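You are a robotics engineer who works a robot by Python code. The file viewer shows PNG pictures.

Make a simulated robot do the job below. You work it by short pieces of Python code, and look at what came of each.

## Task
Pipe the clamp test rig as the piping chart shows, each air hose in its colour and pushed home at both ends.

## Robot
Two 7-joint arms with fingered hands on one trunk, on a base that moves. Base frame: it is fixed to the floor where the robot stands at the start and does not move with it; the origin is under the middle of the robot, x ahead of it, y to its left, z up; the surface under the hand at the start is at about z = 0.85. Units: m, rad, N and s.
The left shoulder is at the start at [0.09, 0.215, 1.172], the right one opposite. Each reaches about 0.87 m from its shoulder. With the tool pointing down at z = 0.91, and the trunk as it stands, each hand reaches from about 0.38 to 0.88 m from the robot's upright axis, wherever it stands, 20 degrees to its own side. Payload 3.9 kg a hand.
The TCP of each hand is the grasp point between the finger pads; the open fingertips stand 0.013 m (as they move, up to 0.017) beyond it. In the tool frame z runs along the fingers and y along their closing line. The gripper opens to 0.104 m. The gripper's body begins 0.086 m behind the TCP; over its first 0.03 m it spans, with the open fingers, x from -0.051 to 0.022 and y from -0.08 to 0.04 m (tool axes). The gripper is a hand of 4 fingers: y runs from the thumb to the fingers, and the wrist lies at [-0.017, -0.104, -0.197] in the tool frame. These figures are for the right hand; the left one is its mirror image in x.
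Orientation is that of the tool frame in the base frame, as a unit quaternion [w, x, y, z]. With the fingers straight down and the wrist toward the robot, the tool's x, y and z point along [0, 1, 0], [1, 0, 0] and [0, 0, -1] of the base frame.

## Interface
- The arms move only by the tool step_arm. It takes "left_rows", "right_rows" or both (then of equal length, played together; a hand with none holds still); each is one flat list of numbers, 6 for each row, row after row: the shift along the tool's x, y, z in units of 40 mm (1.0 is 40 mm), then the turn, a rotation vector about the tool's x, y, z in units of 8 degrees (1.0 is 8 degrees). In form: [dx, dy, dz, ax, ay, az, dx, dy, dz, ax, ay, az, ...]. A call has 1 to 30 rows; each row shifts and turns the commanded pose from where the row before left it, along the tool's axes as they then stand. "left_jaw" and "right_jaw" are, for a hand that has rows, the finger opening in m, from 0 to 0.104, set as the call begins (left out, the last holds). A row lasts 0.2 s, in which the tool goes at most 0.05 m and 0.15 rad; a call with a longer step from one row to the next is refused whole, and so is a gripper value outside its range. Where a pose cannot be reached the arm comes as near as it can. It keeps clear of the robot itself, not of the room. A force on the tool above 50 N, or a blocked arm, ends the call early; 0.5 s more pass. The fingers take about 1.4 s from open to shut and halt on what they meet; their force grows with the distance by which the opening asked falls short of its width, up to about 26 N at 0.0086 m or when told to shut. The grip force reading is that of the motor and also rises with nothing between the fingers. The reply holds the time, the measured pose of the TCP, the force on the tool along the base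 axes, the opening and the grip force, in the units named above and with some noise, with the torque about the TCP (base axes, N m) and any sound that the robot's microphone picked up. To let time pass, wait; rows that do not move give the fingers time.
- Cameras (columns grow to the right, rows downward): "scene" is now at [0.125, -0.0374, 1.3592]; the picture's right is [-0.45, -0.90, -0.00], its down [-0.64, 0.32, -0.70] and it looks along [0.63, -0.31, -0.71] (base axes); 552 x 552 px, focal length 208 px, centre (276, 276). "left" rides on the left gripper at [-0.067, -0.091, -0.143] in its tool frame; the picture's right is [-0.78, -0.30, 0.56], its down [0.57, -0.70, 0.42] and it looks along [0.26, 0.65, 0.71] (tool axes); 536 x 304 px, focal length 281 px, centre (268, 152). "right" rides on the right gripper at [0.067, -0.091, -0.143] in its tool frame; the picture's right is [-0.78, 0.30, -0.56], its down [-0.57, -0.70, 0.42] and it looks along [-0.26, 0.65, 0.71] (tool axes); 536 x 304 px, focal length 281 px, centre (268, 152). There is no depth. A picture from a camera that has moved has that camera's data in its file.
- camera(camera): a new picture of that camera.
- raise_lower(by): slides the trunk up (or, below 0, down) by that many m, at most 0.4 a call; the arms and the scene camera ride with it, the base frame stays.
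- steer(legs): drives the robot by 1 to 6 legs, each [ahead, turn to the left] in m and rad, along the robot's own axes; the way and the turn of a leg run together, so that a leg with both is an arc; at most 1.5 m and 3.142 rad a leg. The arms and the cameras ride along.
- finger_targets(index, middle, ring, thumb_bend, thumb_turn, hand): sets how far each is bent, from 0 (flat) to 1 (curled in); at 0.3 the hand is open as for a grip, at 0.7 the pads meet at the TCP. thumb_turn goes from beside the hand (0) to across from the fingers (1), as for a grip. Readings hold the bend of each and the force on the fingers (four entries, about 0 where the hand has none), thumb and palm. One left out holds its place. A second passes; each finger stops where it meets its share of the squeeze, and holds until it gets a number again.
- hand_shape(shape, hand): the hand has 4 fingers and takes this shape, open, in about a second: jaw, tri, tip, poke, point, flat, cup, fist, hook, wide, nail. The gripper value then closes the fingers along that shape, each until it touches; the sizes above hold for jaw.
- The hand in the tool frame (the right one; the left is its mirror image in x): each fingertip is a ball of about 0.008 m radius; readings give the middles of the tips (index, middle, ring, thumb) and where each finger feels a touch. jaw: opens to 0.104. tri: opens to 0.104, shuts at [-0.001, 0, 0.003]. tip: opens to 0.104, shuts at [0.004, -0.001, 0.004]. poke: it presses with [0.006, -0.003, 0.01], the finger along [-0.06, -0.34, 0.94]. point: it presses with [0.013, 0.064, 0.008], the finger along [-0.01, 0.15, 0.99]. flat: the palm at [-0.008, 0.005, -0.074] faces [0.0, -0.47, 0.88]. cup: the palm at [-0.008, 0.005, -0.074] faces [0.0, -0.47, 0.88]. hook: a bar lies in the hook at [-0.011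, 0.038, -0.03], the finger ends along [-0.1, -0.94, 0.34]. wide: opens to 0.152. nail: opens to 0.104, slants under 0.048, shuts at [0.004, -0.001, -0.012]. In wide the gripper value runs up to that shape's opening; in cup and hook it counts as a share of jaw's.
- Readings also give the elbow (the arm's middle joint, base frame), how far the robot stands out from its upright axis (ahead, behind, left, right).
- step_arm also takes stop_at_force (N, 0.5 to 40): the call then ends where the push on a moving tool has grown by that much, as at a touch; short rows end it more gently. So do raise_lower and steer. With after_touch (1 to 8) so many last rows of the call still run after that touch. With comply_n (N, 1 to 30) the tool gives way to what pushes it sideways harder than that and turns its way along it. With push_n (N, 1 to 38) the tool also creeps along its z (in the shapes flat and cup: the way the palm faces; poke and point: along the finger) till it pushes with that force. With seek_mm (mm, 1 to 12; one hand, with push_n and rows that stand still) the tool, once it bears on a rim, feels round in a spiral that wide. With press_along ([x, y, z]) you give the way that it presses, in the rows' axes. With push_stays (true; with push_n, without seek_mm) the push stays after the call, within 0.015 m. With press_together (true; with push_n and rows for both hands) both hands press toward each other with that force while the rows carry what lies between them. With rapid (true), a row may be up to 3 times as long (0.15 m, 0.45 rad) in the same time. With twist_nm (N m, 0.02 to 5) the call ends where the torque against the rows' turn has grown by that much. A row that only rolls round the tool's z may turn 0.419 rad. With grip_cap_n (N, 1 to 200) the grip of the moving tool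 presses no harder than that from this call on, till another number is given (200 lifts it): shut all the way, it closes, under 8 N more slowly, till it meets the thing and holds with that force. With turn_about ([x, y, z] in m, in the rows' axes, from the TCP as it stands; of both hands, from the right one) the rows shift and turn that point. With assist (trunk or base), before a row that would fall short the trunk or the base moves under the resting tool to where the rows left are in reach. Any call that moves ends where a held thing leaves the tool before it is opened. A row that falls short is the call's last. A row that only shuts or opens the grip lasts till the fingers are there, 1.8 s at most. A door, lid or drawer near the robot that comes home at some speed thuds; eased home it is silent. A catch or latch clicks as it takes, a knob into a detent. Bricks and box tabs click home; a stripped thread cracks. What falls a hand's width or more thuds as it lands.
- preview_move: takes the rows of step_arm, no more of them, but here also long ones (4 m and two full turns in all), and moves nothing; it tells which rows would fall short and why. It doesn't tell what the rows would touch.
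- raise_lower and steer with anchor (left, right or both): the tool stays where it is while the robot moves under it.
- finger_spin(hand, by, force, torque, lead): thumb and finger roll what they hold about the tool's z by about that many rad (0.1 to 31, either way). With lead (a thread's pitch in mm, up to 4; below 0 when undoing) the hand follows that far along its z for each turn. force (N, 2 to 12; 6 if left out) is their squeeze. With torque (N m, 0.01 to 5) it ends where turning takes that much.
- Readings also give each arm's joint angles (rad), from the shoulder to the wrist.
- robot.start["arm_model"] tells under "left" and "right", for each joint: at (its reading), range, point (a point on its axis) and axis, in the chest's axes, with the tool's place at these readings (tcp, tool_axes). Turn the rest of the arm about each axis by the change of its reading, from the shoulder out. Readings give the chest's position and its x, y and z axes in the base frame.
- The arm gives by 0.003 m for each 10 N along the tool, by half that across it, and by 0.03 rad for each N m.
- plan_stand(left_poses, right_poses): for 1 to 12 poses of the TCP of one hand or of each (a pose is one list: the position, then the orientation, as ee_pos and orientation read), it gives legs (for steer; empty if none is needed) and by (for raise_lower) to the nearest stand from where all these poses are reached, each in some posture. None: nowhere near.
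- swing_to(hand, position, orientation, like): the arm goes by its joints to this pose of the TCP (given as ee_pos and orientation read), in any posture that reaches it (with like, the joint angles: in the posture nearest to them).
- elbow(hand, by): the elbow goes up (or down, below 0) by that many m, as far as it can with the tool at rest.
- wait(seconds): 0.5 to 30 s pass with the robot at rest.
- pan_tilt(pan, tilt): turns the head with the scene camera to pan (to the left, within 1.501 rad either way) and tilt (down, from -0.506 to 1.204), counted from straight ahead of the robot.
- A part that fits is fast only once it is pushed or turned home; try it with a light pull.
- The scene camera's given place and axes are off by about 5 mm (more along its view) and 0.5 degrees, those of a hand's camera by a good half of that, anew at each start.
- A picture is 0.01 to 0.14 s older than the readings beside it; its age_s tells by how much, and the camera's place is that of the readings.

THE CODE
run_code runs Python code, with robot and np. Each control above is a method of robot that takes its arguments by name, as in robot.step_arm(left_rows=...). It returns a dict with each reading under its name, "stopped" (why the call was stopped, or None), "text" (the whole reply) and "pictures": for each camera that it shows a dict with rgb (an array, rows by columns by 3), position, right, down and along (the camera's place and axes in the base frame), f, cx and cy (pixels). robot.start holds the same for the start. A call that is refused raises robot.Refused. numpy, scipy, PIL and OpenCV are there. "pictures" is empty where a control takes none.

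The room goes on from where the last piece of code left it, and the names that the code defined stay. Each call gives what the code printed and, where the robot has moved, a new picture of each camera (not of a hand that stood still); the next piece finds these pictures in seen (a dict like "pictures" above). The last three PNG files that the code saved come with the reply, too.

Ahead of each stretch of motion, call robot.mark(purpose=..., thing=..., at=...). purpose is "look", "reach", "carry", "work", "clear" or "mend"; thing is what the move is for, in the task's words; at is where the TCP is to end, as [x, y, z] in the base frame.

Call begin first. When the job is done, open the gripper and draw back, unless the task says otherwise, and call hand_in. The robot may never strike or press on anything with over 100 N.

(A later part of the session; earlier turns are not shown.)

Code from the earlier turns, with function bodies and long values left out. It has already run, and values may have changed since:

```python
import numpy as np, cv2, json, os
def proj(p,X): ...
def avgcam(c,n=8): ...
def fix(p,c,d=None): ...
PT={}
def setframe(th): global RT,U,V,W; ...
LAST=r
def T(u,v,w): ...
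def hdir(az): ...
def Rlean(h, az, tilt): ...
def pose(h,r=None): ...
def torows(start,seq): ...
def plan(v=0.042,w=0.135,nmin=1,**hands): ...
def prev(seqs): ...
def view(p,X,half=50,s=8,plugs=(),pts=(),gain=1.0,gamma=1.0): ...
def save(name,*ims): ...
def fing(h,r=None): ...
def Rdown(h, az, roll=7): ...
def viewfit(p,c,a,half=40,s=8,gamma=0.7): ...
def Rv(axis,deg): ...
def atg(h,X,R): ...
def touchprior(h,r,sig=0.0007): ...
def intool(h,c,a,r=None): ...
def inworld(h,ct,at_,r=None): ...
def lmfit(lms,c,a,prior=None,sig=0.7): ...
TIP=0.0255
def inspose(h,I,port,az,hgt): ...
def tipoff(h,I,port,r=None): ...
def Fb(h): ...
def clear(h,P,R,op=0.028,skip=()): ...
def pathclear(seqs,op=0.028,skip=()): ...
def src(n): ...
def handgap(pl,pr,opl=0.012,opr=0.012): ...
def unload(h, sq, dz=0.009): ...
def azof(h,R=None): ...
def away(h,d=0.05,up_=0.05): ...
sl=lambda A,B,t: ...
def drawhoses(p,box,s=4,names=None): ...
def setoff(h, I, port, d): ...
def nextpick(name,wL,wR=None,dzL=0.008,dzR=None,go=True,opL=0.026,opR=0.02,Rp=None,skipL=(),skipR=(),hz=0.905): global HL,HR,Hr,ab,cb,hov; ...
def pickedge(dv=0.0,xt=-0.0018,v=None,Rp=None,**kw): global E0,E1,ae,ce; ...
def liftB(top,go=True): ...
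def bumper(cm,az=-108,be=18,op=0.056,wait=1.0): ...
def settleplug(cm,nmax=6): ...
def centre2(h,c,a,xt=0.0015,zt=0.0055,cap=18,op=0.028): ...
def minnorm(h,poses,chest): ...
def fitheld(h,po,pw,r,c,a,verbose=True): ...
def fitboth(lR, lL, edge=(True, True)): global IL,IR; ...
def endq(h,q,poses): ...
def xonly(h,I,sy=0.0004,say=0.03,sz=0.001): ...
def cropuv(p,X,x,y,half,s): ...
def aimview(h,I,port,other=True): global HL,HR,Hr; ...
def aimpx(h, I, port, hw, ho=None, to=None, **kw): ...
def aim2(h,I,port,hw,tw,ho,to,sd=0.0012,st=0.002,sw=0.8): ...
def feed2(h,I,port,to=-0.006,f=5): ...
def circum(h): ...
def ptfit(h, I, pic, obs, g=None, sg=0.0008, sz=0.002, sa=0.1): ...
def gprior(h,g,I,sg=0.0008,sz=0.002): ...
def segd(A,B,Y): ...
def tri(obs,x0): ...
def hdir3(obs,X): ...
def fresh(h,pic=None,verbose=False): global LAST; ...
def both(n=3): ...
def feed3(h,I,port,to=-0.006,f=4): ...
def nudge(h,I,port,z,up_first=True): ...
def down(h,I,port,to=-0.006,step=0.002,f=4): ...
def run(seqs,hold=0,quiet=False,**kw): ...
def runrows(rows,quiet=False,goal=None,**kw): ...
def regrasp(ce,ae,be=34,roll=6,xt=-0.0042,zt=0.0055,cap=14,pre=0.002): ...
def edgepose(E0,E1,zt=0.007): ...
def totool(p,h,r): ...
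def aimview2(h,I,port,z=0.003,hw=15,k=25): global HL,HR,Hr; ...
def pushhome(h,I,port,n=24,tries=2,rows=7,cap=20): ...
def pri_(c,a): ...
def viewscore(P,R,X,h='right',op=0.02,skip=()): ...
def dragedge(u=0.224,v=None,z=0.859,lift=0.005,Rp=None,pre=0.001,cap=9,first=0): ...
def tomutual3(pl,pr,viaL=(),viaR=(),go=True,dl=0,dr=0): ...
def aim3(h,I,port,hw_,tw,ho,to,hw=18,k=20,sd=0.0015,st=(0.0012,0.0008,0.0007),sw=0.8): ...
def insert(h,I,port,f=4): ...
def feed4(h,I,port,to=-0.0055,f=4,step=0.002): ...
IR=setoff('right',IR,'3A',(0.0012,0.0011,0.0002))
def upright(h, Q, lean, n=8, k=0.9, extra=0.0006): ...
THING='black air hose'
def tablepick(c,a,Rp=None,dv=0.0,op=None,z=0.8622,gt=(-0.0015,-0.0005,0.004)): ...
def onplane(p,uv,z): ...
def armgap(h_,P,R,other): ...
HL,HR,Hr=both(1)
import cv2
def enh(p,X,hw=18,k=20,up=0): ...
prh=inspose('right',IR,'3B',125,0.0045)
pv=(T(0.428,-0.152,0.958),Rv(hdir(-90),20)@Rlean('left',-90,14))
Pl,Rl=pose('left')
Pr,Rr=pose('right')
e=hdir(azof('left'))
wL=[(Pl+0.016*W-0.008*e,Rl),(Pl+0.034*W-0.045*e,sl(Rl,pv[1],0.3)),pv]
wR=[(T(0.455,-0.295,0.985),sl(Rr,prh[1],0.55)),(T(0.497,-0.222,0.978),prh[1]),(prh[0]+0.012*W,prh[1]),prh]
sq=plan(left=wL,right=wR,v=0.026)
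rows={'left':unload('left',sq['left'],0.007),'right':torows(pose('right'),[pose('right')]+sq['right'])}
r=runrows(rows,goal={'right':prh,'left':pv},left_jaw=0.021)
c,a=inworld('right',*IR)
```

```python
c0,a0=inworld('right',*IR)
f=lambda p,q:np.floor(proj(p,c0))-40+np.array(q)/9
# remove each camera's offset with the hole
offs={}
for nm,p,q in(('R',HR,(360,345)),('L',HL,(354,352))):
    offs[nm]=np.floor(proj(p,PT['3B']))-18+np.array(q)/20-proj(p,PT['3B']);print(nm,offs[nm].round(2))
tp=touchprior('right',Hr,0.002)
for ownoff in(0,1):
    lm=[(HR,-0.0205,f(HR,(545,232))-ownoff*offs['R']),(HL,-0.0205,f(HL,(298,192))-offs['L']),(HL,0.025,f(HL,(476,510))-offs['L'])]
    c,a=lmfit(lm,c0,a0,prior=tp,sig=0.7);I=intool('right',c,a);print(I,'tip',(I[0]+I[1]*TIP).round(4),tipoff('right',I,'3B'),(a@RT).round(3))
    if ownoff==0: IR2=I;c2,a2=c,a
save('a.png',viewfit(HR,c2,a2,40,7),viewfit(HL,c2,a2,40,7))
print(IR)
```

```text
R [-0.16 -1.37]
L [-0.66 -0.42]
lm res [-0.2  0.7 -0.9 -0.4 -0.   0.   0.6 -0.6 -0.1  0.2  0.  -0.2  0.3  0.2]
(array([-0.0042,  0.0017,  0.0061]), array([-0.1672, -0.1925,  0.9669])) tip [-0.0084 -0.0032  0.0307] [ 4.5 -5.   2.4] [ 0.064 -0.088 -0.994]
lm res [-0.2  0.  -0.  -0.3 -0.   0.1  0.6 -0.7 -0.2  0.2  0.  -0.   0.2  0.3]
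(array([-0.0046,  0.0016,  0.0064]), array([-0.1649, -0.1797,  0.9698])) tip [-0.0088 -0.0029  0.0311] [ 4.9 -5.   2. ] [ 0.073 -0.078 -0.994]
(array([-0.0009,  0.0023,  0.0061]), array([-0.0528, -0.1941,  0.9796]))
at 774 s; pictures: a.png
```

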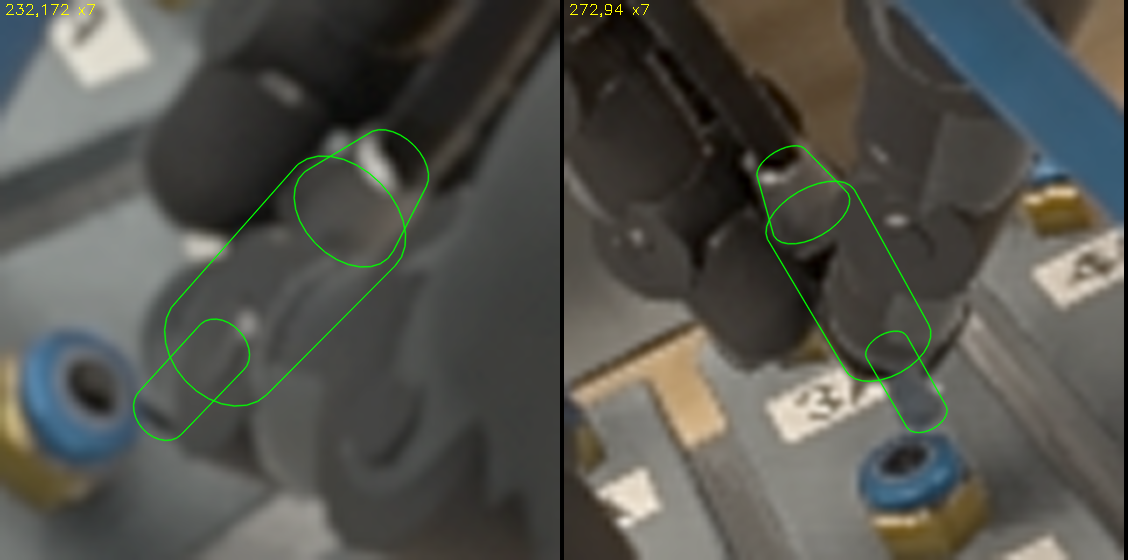

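```python
IR=IR2
for az in(120,125,130):
    P,R=inspose('right',IR,'3B',az,0.004);P2,R2=inspose('right',IR,'3B',az,-0.0135)
    print(az,(P@RT).round(4),clear('right',P,R,0.014,skip=('3B','3B-NO')),clear('right',P2,R2,0.021,skip=('3B','3B-NO')),handgap(pose('left'),(P2,R2),0.021))
prh=inspose('right',IR,'3B',125,0.004)
robot.mark(purpose="carry",thing=THING,at=[float(x) for x in prh[0]])
s=plan(v=0.006,w=0.05,right=[prh],nmin=3)
r=prev(s)
if 'every row' in r['text']:
    r=run(s,hold=1,stop_at_force=6);fing('right')
    aimview2('right',IR,'3B',hw=18,k=20)
```

```text
120 [ 0.5049 -0.1976  0.9444] [(15, '2B', 'index'), (16, '3A-NS', 'camera'), (19, '2B-KO', 'index')] [(11, '3A-NS', 'camera'), (12, 'manifold', 'thumb'), (14, '2B', 'index')] (48, 'index', 'thumb')
125 [ 0.5048 -0.1979  0.9444] [(15, '2B', 'index'), (18, '2B-KO', 'index'), (18, '3A-NS', 'middle')] [(12, 'manifold', 'thumb'), (13, '2B', 'index'), (16, '2B-KO', 'index')] (51, 'index', 'thumb')
130 [ 0.5047 -0.1983  0.9444] [(14, '2B', 'index'), (17, '3A-NS', 'palm'), (17, '2B-KO', 'index')] [(11, '2B', 'index'), (12, 'manifold', 'thumb'), (15, '2B-KO', 'index')] (54, 'index', 'thumb')
5 rows: every row is in reach
right fingertips at the last pose, as now bent (base frame): [[0.538, -0.05, 0.945], [0.554, -0.058, 0.943], [0.56, -0.097, 1.001], [0.533, -0.066, 0.941]]
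t 775.2 stopped None
  right pinch [ 0.5023 -0.1953  0.9423] F [0.8, -0.5, -0.3] open 0.0058 grip 17.9 q [0.763, 0.998, -1.297, 1.843, 1.025, -0.353, 0.262]
  > right joints allow a turn about the tool's z of: [1.047, 0.0]
  err right [-0.1 -0.5  0.1] mm 0.75 deg
   right_bend [0.71, 0.68, 1.0, 0.68, 1.0]
   right_finger forces [4.6, 15.3, 0.1, 0.0, 14.7, 0.0]
   right_fingertips [[0.0067, 0.0073, 0.003], [-0.0113, 0.011, 0.0031], [-0.03, -0.0041, -0.0641], [-0.0005, -0.0097, 0.0025]]
   right_touch [[0.0016, 0.006, 0.0013], [-0.0075, 0.0072, 0.0034], None, [-0.0019, -0.0046, 0.0023]]
   right_wrist_torque [-0.02, 0.01, -0.05]
tipoff [-0.  -0.8  4.2] a [ 0.   -0.01 -1.  ]
own port at [374. 375.] model tip at [445. 332.] crop px/mm u,v,z [[19.0, -11.0], [-16.0, -23.0], [12.0, -13.0]]
other port at [368. 371.] model tip at [349. 290.] crop px/mm u,v,z [[-7.0, -11.0], [-19.0, 10.0], [-7.0, -16.0]]
at 775 s; pictures: scene, right, a.png, b.png
```

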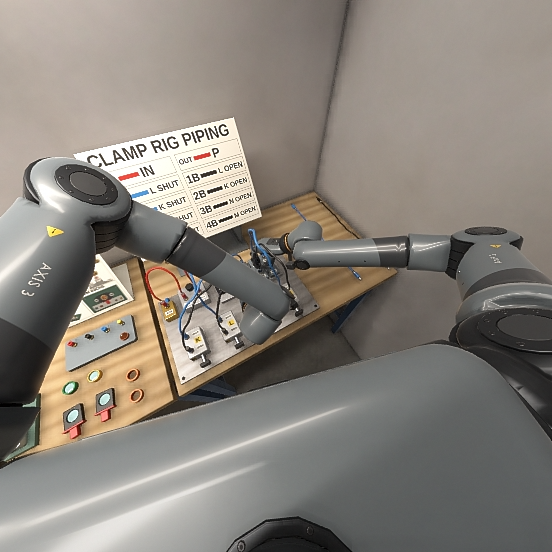

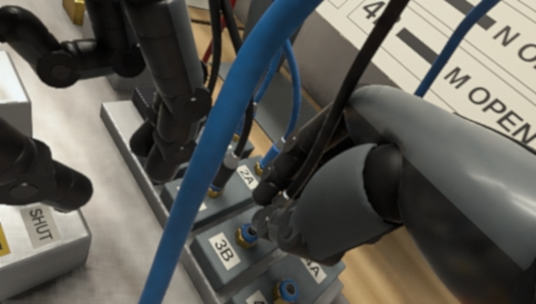

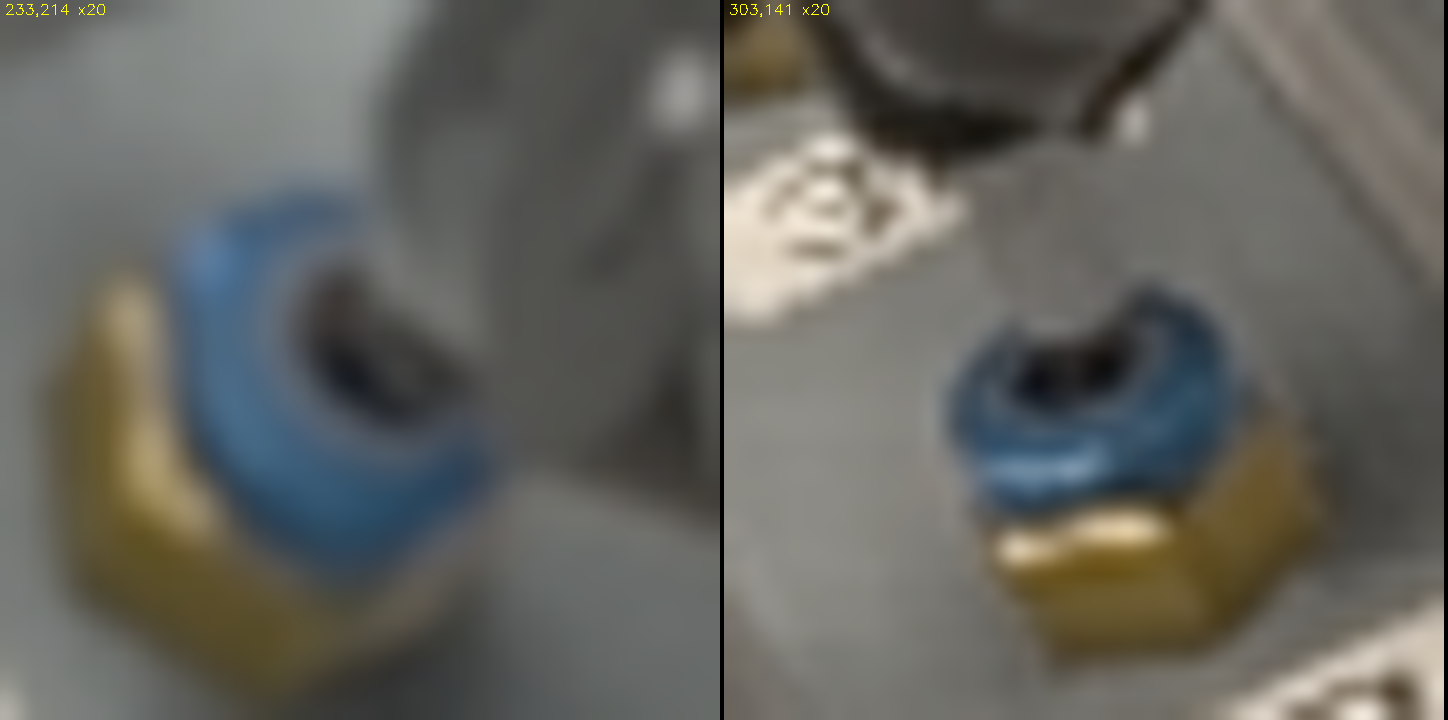

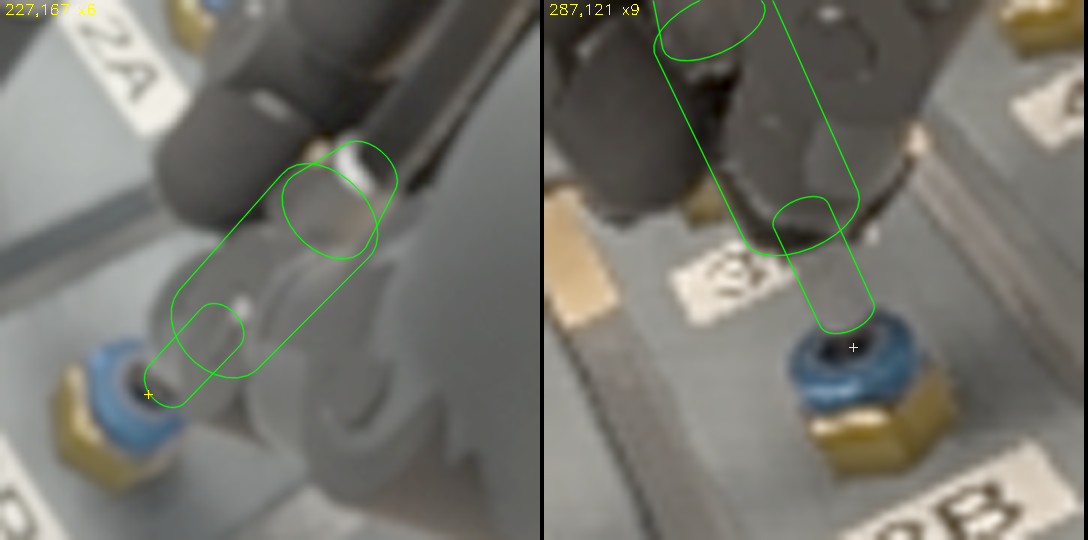

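```python
d,mx=aim3('right',IR,'3B',(367,348),None,(353,367),(338,302));print(mx)
if mx<2:
    IR=setoff('right',IR,'3B',d)
    ok=insert('right',IR,'3B');print(ok,tipoff('right',IR,'3B'))
    aimview2('right',IR,'3B',hw=18,k=20)
```

```text
aim3: tip-port [-0.3 -0.7  3.5] port shift [-0.1  0.7  0.6] tip shift (tool) [0.8 0.1 0.2] res [ 0.3  0.3  0.2 -0.2]
0.6279279458476108
right feed [-0.7 -0.6  0.1] [ 0.1 -0.4  1.7] stopped in row 5 (righ
t 777.7 stopped None
  right pinch [ 0.5046 -0.1943  0.9386] F [-0.7, -0.3, 8.6] open 0.0075 grip 20.4 q [0.759, 0.986, -1.3, 1.827, 1.023, -0.342, 0.253]
  > right joints allow a turn about the tool's z of: [1.047, 0.0]
press [ 1.9 -0.6  0.6] [-0.8 -0.1  8.6]
False [0.2 0.2 0.7]
tipoff [0.2 0.2 0.7] a [ 0.01 -0.01 -1.  ]
own port at [373. 366.] model tip at [389. 343.] crop px/mm u,v,z [[19.0, -11.0], [-16.0, -24.0], [13.0, -13.0]]
other port at [367. 361.] model tip at [353. 342.] crop px/mm u,v,z [[-7.0, -11.0], [-19.0, 9.0], [-7.0, -16.0]]
at 778 s; pictures: scene, right, a.png, b.png
```

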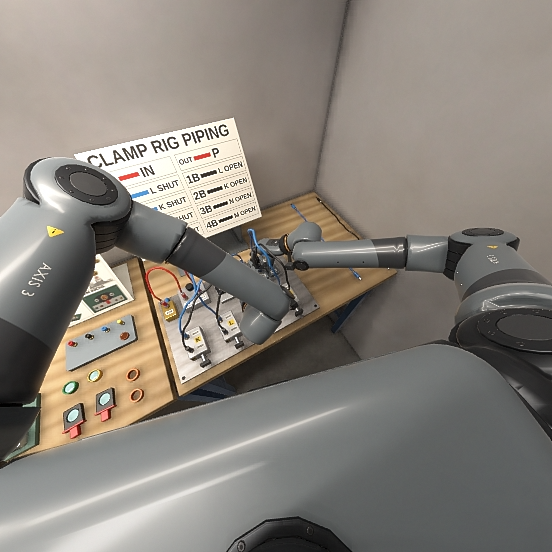

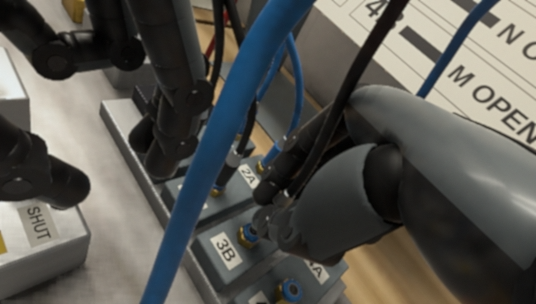

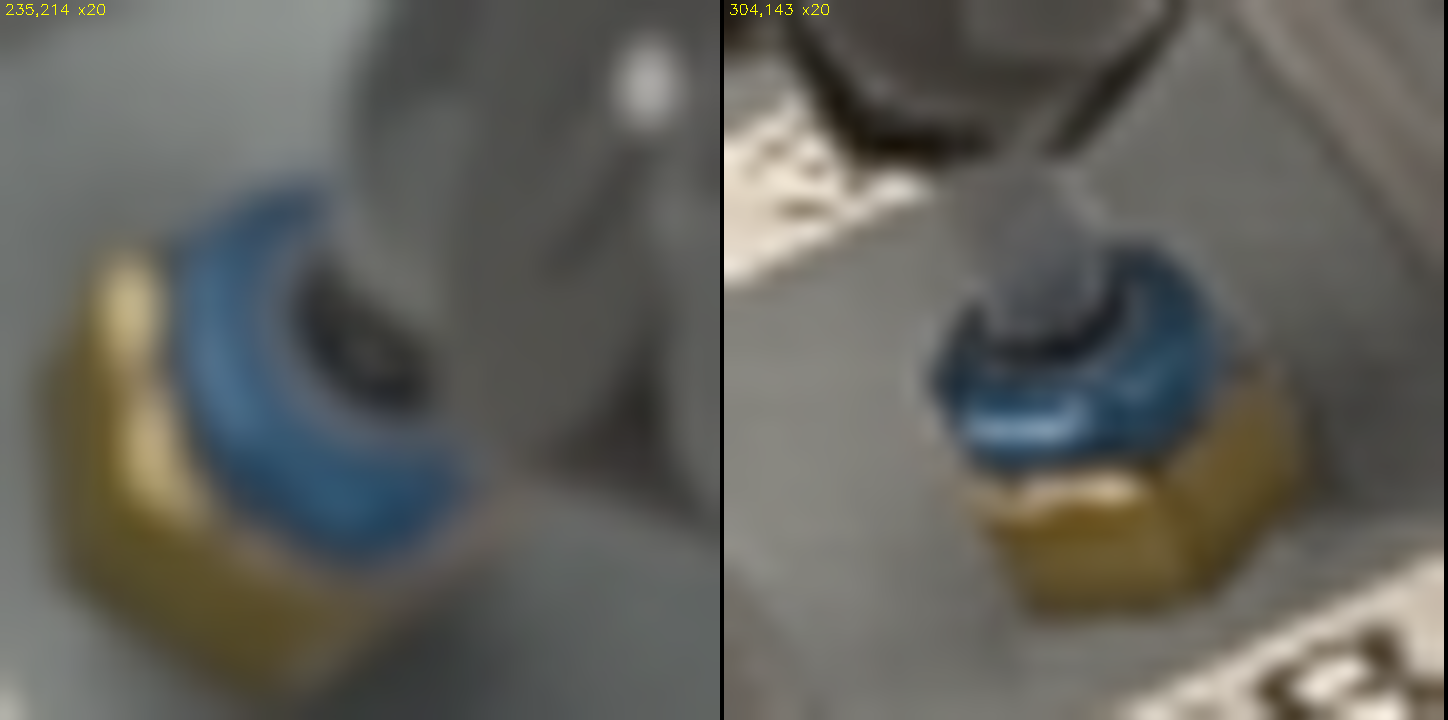

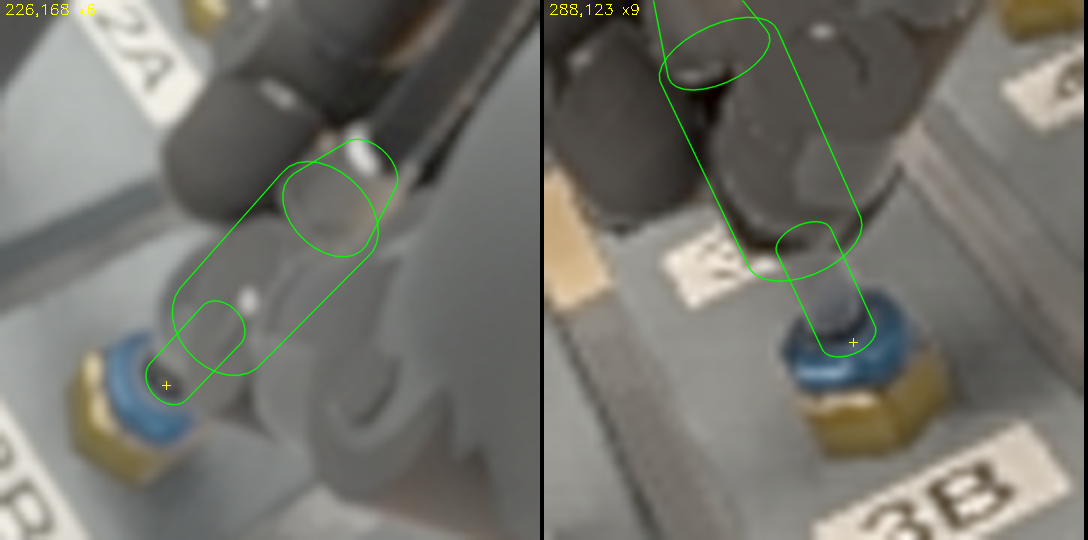

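```python
IR=setoff('right',IR,'3B',(0.0018,0.0001,0.0))
robot.mark(purpose="work",thing=THING,at=[float(x) for x in pose('right')[0]-0.0135*W])
nudge('right',IR,'3B',0.0042)
aimview2('right',IR,'3B',hw=18,k=20)
```

```text
right nudge [-1.3 -0.6 -0.4] [ 0.3  0.1 -1.1]
tipoff [-1.3 -0.6 -0.4] a [ 0.   -0.01 -1.  ]
own port at [368. 371.] model tip at [353. 397.] crop px/mm u,v,z [[19.0, -11.0], [-16.0, -23.0], [13.0, -13.0]]
other port at [377. 377.] model tip at [396. 384.] crop px/mm u,v,z [[-7.0, -11.0], [-19.0, 10.0], [-7.0, -16.0]]
at 778 s; pictures: scene, a.png, b.png
```

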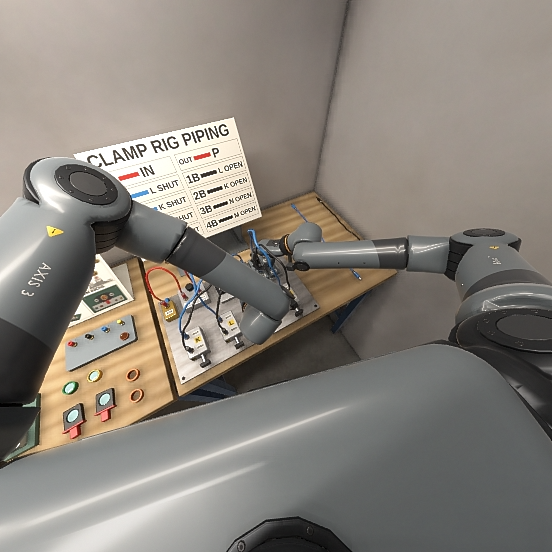

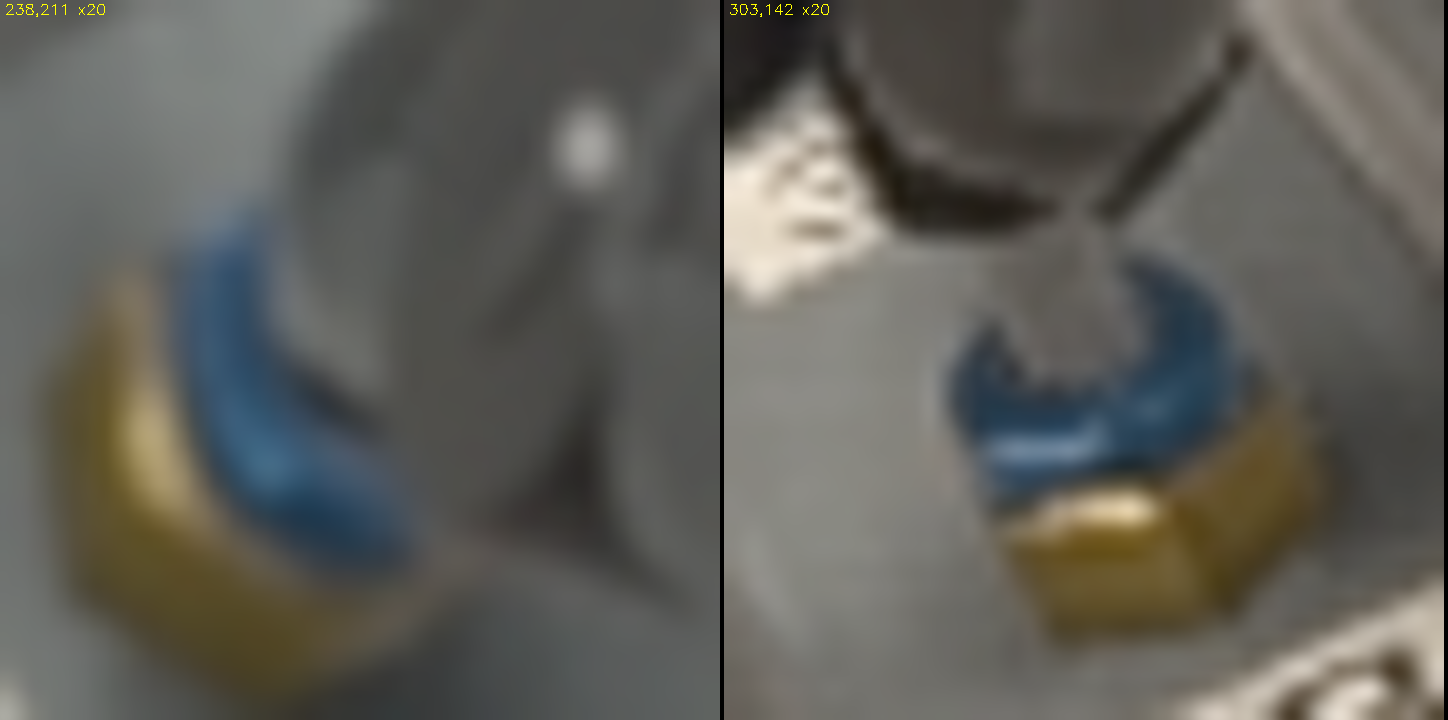

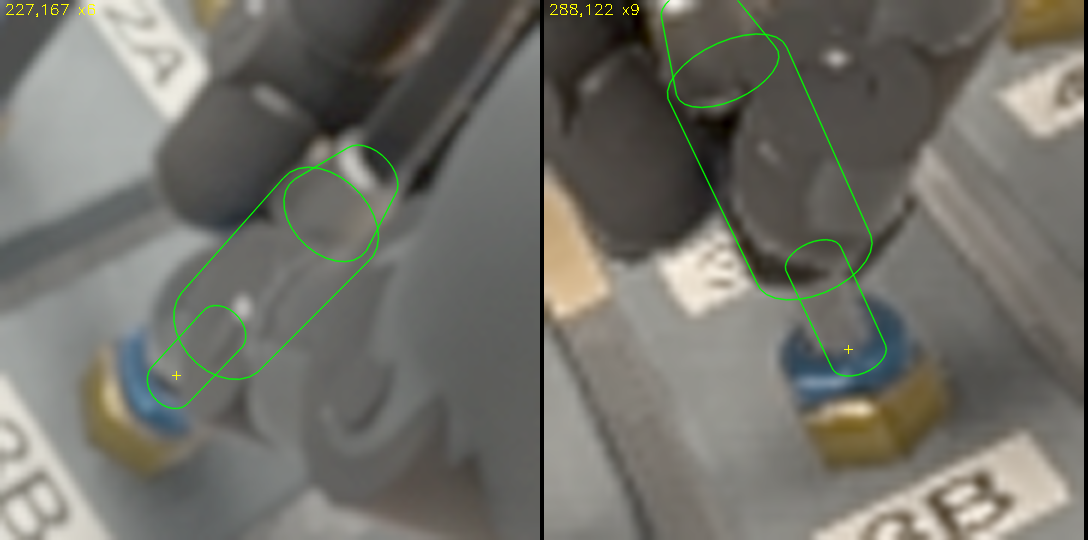

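```python
IR=setoff('right',IR,'3B',(0.0,0.0,-0.0004))
def straight(h,I,port,depth=0.005,f=5):
    R=pose(h)[1];rows=(list(R.T@(-depth/3*W)/0.04)+[0]*3)*3
    r=runrows({h:rows},quiet=True,stop_at_force=f);o=tipoff(h,I,port);print(h,'straight',o,Fb(h),(r['stopped'] or '')[:22]);return o[2]<-2.3
ok=straight('right',IR,'3B')
if ok: ok=pushhome('right',IR,'3B')
print(ok,tipoff('right',IR,'3B'))
aimview2('right',IR,'3B',hw=18,k=20)
```

```text
right straight [ 1.2  0.4 -3.7] [-1.2  0.6  3.7] 
t 780.9 stopped None
  right pinch [ 0.502  -0.1931  0.9231] F [-3.6, -3.8, 22.9] open 0.0072 grip 20.0 q [0.74, 0.958, -1.309, 1.784, 1.012, -0.314, 0.234]
  > right joints allow a turn about the tool's z of: [0.873, 0.0]
  > heard: snap
press [  2.5   1.1 -15.5] [-4.5 -2.7 22.9]
True [  1.9   1.  -15.9]
tipoff [  1.9   1.  -15.9] a [ 0.02 -0.01 -1.  ]
own port at [377. 378.] model tip at [189. 548.] crop px/mm u,v,z [[19.0, -11.0], [-17.0, -24.0], [14.0, -15.0]]
other port at [371. 375.] model tip at [445. 595.] crop px/mm u,v,z [[-7.0, -10.0], [-19.0, 9.0], [-7.0, -15.0]]
at 781 s; pictures: scene, right, a.png, b.png
```

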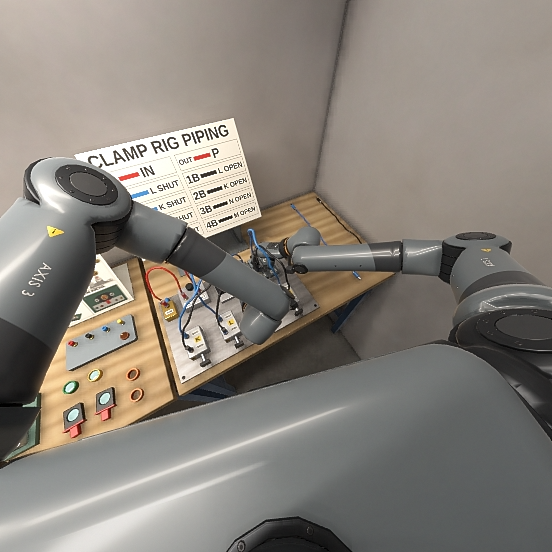

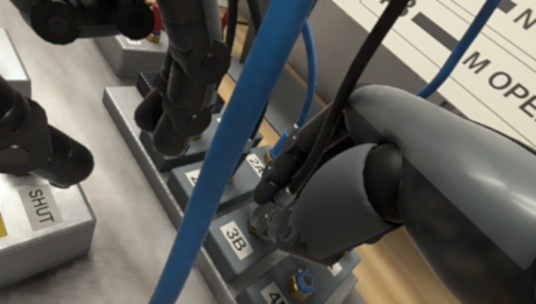

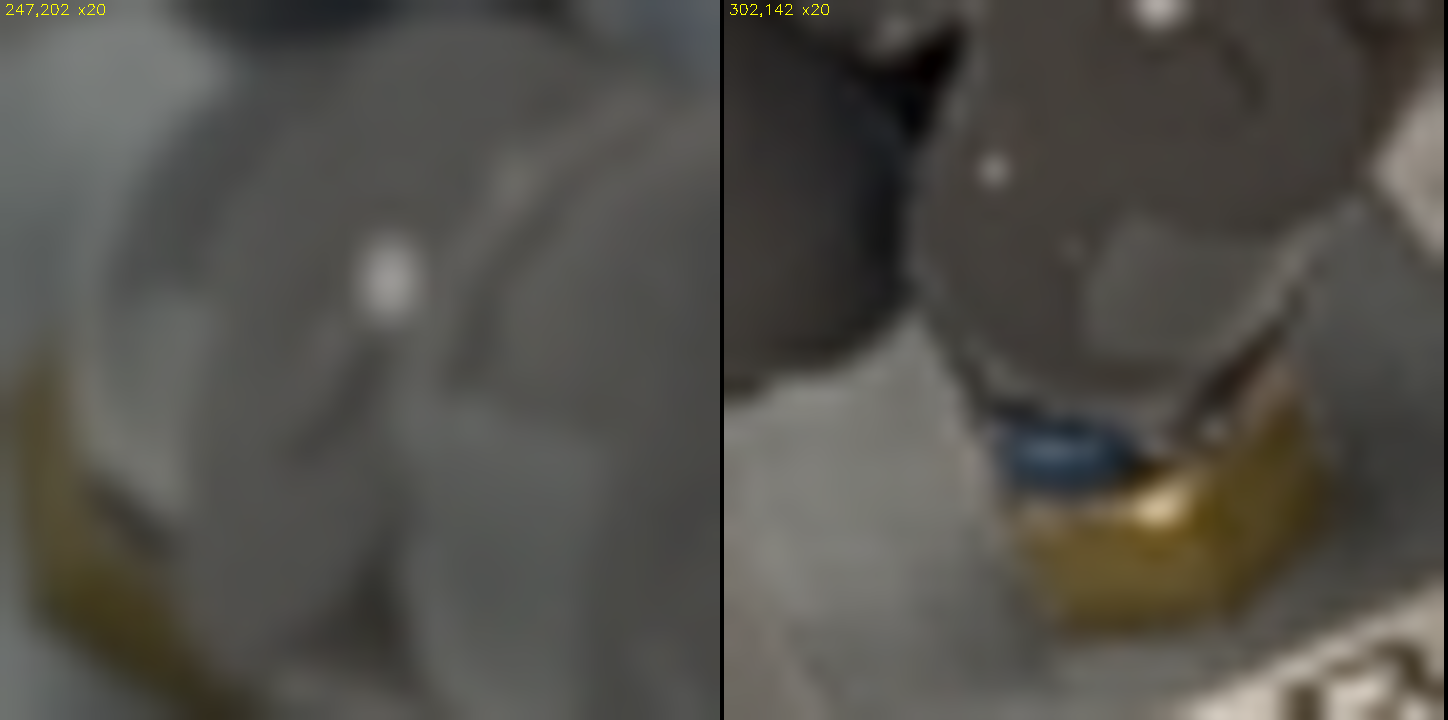

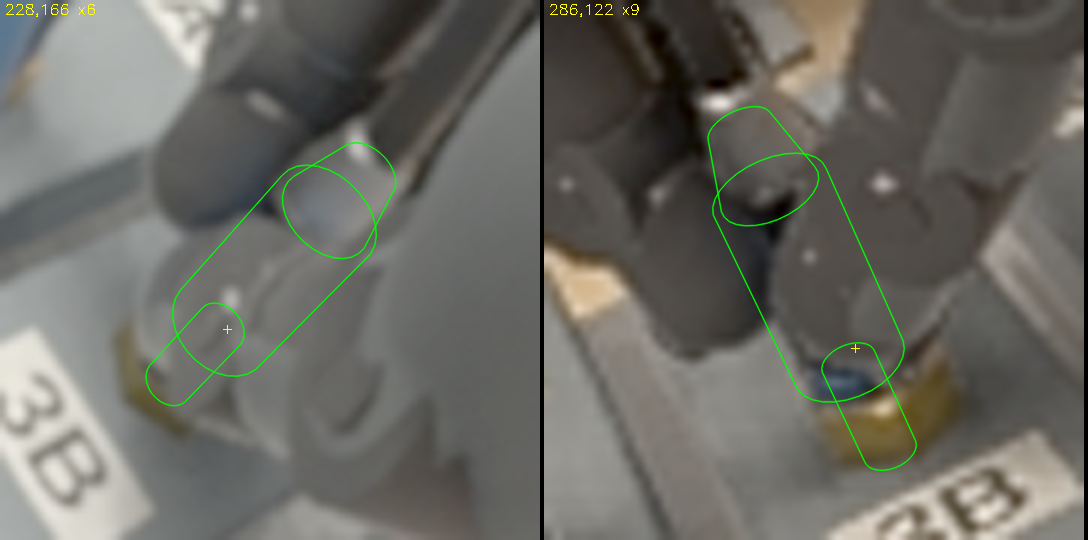

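```python
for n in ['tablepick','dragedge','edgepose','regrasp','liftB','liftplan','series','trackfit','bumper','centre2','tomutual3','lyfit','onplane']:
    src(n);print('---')
SC=fix(avgcam('scene',3),'scene')
im=drawhoses(SC,np.array([230,180,410,330]),s=6,names=['3A-NS','3B-NO'])
for k in('b4n','k4n','b4f','k4f'):
    if k in PT:
        q=((proj(SC,PT[k])-[230,180])*6).astype(int);cv2.drawMarker(im,tuple(int(v) for v in q),(255,0,0),cv2.MARKER_CROSS,13,1);print(k,(PT[k]@RT).round(4))
save('a.png',im)
```

```text
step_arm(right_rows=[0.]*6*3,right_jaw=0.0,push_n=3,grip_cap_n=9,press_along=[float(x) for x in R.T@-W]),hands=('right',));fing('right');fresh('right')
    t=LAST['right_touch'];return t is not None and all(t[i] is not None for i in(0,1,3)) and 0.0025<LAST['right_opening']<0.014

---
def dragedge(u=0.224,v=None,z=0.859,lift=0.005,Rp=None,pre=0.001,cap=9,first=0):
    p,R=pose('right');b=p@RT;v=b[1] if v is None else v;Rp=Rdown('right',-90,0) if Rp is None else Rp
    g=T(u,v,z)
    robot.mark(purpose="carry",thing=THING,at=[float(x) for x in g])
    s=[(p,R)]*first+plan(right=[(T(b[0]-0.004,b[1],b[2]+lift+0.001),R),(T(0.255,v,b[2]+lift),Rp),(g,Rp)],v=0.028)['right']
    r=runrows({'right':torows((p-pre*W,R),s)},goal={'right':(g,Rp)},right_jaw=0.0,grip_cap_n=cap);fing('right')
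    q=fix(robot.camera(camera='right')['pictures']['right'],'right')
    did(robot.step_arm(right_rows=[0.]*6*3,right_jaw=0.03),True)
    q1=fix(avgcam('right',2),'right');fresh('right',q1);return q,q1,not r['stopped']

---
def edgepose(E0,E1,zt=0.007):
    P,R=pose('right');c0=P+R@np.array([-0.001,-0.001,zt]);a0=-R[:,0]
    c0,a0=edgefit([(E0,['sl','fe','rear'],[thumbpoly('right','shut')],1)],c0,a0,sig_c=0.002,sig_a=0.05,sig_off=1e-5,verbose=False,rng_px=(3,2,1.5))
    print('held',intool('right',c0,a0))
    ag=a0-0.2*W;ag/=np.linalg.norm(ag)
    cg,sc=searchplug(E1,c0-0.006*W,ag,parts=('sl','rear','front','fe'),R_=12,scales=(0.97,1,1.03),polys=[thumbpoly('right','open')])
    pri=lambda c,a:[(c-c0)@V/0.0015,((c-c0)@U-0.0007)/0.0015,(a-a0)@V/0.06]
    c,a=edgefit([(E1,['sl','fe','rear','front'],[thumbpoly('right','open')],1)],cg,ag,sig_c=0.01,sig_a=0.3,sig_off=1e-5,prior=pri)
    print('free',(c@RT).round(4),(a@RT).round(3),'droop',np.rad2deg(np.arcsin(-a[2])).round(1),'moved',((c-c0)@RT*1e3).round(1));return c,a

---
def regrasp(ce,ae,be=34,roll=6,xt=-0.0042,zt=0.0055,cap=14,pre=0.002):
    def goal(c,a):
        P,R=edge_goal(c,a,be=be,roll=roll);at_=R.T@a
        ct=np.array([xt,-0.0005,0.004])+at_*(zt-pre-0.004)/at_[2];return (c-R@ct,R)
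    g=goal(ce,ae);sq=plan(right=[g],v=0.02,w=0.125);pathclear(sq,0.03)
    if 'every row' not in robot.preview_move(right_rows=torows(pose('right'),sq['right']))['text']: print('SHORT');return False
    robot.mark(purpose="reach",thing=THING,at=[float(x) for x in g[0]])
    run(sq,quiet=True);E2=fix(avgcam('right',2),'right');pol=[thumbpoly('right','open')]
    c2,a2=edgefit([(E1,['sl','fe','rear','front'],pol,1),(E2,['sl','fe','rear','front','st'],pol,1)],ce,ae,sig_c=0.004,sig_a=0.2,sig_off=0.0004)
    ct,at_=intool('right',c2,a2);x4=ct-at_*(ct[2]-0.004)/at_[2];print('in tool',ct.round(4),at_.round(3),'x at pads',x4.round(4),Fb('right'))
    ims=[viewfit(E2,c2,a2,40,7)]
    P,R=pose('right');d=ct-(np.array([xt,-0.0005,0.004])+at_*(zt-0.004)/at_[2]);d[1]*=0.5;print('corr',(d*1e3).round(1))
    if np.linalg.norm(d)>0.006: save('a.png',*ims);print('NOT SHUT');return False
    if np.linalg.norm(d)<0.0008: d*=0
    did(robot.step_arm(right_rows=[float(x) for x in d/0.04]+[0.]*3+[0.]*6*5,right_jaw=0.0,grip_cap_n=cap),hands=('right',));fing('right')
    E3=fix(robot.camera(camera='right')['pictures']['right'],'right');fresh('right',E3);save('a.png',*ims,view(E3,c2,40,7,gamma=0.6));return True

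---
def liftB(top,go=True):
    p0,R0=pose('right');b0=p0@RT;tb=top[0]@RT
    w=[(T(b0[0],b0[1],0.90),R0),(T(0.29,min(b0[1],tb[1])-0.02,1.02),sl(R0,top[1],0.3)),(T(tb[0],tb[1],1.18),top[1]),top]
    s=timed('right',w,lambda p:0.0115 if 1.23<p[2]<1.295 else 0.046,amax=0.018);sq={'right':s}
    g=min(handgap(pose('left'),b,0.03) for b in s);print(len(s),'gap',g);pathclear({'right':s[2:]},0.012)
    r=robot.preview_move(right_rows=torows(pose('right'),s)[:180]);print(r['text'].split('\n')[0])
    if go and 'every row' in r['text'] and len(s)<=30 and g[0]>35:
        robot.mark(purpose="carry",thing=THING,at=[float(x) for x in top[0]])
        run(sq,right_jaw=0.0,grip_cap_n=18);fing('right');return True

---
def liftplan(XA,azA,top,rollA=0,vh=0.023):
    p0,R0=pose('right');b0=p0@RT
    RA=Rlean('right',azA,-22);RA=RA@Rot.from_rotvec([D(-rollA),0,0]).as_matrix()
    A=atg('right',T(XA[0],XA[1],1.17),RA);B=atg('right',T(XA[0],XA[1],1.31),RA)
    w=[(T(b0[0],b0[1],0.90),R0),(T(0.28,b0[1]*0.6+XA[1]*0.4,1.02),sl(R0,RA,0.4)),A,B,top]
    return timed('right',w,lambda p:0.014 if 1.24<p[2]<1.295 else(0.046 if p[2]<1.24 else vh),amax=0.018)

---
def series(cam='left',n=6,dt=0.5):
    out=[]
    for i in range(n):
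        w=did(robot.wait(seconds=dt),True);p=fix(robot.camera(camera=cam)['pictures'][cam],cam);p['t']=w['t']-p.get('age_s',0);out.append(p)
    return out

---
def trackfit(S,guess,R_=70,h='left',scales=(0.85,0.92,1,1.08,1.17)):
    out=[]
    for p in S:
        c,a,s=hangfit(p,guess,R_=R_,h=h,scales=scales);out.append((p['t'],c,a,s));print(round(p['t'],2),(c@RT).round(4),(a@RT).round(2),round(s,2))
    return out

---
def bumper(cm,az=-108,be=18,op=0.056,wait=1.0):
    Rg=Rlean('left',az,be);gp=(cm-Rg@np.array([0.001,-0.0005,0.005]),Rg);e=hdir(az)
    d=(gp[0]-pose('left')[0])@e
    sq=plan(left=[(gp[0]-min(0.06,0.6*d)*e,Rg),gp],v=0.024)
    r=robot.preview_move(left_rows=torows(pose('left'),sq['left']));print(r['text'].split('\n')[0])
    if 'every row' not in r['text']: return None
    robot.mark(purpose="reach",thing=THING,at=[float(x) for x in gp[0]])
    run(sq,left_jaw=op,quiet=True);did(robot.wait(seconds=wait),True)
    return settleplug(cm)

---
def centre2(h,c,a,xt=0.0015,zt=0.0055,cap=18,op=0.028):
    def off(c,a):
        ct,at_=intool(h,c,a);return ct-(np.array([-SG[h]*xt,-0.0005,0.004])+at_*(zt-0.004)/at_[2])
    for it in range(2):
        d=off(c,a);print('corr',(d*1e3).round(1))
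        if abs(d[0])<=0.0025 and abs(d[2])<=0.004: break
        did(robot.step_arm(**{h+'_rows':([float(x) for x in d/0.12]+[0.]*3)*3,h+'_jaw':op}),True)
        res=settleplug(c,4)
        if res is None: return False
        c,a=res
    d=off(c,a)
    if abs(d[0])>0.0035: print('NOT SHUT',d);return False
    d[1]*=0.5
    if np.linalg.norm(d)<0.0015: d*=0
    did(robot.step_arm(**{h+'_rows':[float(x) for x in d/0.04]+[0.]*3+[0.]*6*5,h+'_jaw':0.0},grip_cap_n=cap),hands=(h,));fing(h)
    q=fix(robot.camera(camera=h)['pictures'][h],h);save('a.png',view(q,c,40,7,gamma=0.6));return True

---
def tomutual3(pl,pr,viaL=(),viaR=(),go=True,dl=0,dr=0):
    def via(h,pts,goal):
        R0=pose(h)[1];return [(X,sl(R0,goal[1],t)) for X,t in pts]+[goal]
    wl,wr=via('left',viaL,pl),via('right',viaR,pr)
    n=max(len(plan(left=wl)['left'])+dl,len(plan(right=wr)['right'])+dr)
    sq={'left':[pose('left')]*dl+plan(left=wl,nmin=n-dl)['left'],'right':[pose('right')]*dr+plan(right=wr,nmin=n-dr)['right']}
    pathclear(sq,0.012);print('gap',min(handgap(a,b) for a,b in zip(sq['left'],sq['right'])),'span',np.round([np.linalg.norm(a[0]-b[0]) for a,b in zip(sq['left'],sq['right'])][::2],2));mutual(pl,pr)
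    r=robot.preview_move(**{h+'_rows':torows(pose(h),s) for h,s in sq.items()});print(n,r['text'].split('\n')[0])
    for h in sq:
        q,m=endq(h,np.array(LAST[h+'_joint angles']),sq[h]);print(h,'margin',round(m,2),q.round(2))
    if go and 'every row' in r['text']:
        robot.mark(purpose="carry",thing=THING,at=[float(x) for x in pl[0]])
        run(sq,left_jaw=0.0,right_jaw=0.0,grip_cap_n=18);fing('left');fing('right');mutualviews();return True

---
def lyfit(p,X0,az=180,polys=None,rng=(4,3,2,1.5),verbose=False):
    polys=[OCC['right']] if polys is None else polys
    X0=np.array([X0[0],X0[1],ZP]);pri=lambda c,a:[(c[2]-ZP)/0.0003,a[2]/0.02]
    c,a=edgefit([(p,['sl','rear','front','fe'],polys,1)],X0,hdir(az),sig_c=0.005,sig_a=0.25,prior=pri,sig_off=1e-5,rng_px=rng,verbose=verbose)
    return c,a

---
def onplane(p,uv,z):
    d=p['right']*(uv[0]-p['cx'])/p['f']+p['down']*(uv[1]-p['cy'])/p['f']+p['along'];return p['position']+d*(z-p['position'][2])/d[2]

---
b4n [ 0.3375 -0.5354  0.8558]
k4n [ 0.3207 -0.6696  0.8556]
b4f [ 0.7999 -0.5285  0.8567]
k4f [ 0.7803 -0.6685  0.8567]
at 781 s; pictures: a.png
```

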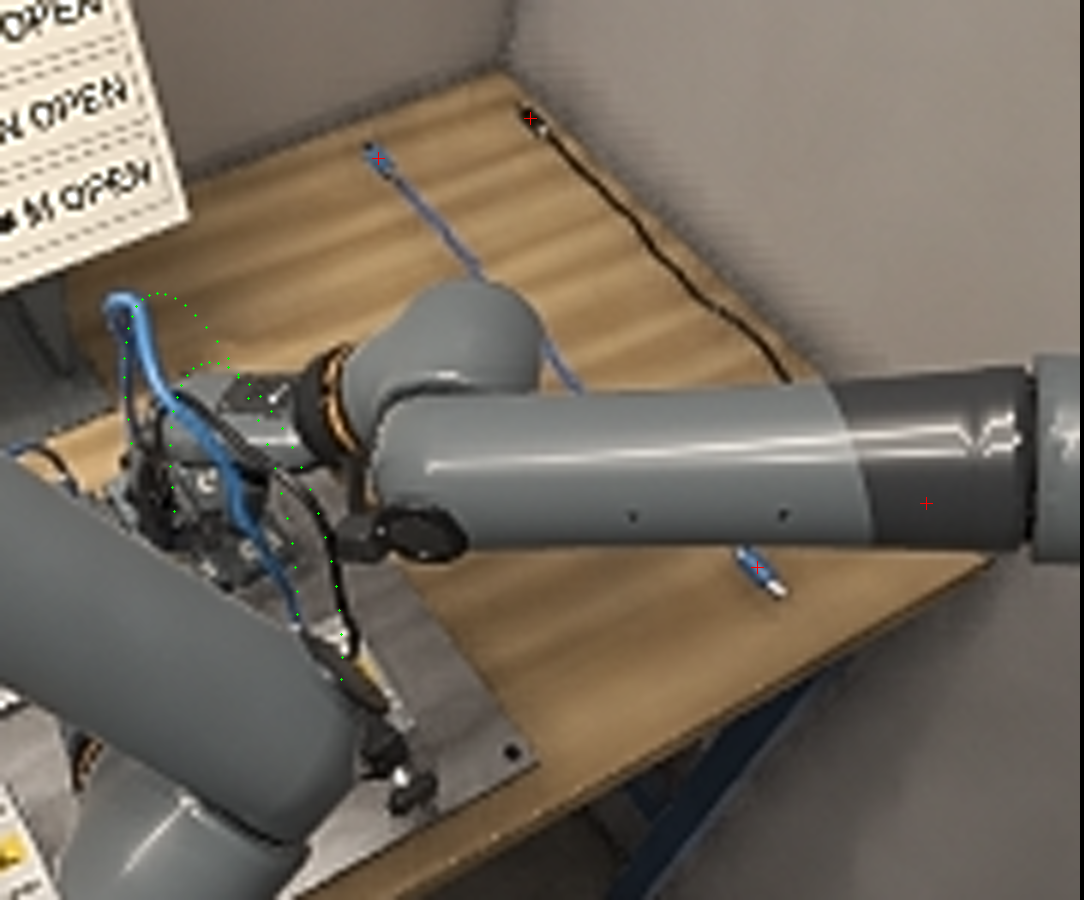

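```python
THING='blue air hose'
Rp=Rdown('right',-90,0);R0=pose('right')[1];Rl=pose('left')[1]
wait_=atg('left',T(0.445,-0.27,1.165),Rlean('left',-105,24))
wL=[(T(0.41,-0.15,1.06),sl(Rl,wait_[1],0.4)),(T(0.415,-0.16,1.18),sl(Rl,wait_[1],0.8)),(T(0.435,-0.225,1.205),wait_[1]),wait_]
wR=away('right',0.06,0.045)+[(T(0.49,-0.40,1.0),sl(R0,Rp,0.45)),(T(0.37,-0.53,0.98),sl(R0,Rp,0.9))]
print((wait_[0]@RT).round(3))
nextpick('b4n',wL,wR,dzL=None,dzR=0.009,go=False,skipL=(),skipR=('3B','3B-NO'),opL=0.021,opR=0.021,hz=0.90)
```

```text
[ 0.446 -0.27   1.17 ]
 clearance left [((20, '1B-LO', 'palm'), 5), ((22, '1B-LO', 'palm'), 4), ((24, '1B-LO', 'palm'), 6)]
 clearance right [((12, '3A-NS', 'middle'), 1), ((16, '3A-NS', 'middle'), 0), ((22, '3A-NS', 'index'), 2)]
gap (58, 'index', 'thumb')
23 every row is in reach
at 781 s; pictures: scene
```

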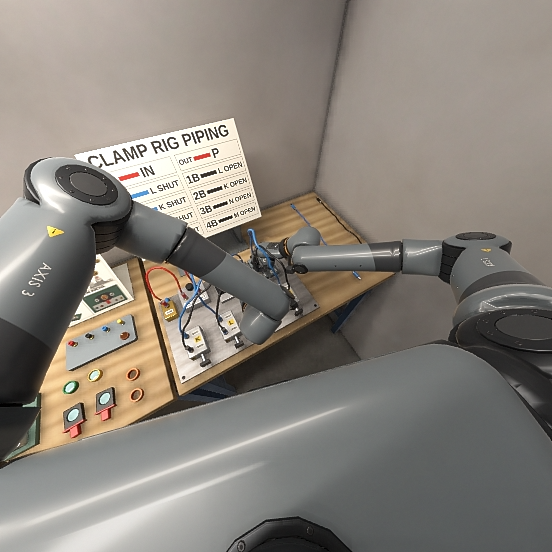

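```python
nextpick('b4n',wL,wR,dzL=None,dzR=0.009,go=True,skipL=(),skipR=('3B','3B-NO'),opL=0.021,opR=0.021,hz=0.90)
```

```text
clearance left [((20, '1B-LO', 'palm'), 5), ((22, '1B-LO', 'palm'), 4), ((24, '1B-LO', 'palm'), 6)]
 clearance right [((12, '3A-NS', 'middle'), 1), ((16, '3A-NS', 'middle'), 0), ((22, '3A-NS', 'index'), 2)]
gap (58, 'index', 'thumb')
23 every row is in reach
t 786.0 stopped None
  left pinch [ 0.4496 -0.2734  1.1664] F [0.5, -0.3, 0.4] open 0.0206 grip 0.1 q [2.021, 0.634, -1.798, 1.763, -1.92, 0.771, -1.155]
  right pinch [ 0.3421 -0.5365  0.8953] F [-0.2, -0.6, -0.6] open 0.022 grip 0.1 q [0.194, 1.15, -0.836, 1.847, 0.37, -1.47, 2.149]
  > left joints allow a turn about the tool's z of: [3.142, -6.283]
  > right joints allow a turn about the tool's z of: [1.222, -6.283]
  err right [ 2.3 -0.8 -1. ] mm 0.51 deg
  err left [ 6.8  1.4 -2.7] mm 0.39 deg
[ 0.3396 -0.5349  0.8558] [-0.999 -0.038  0.005]
at 786 s; pictures: scene, right, left, a.png
```

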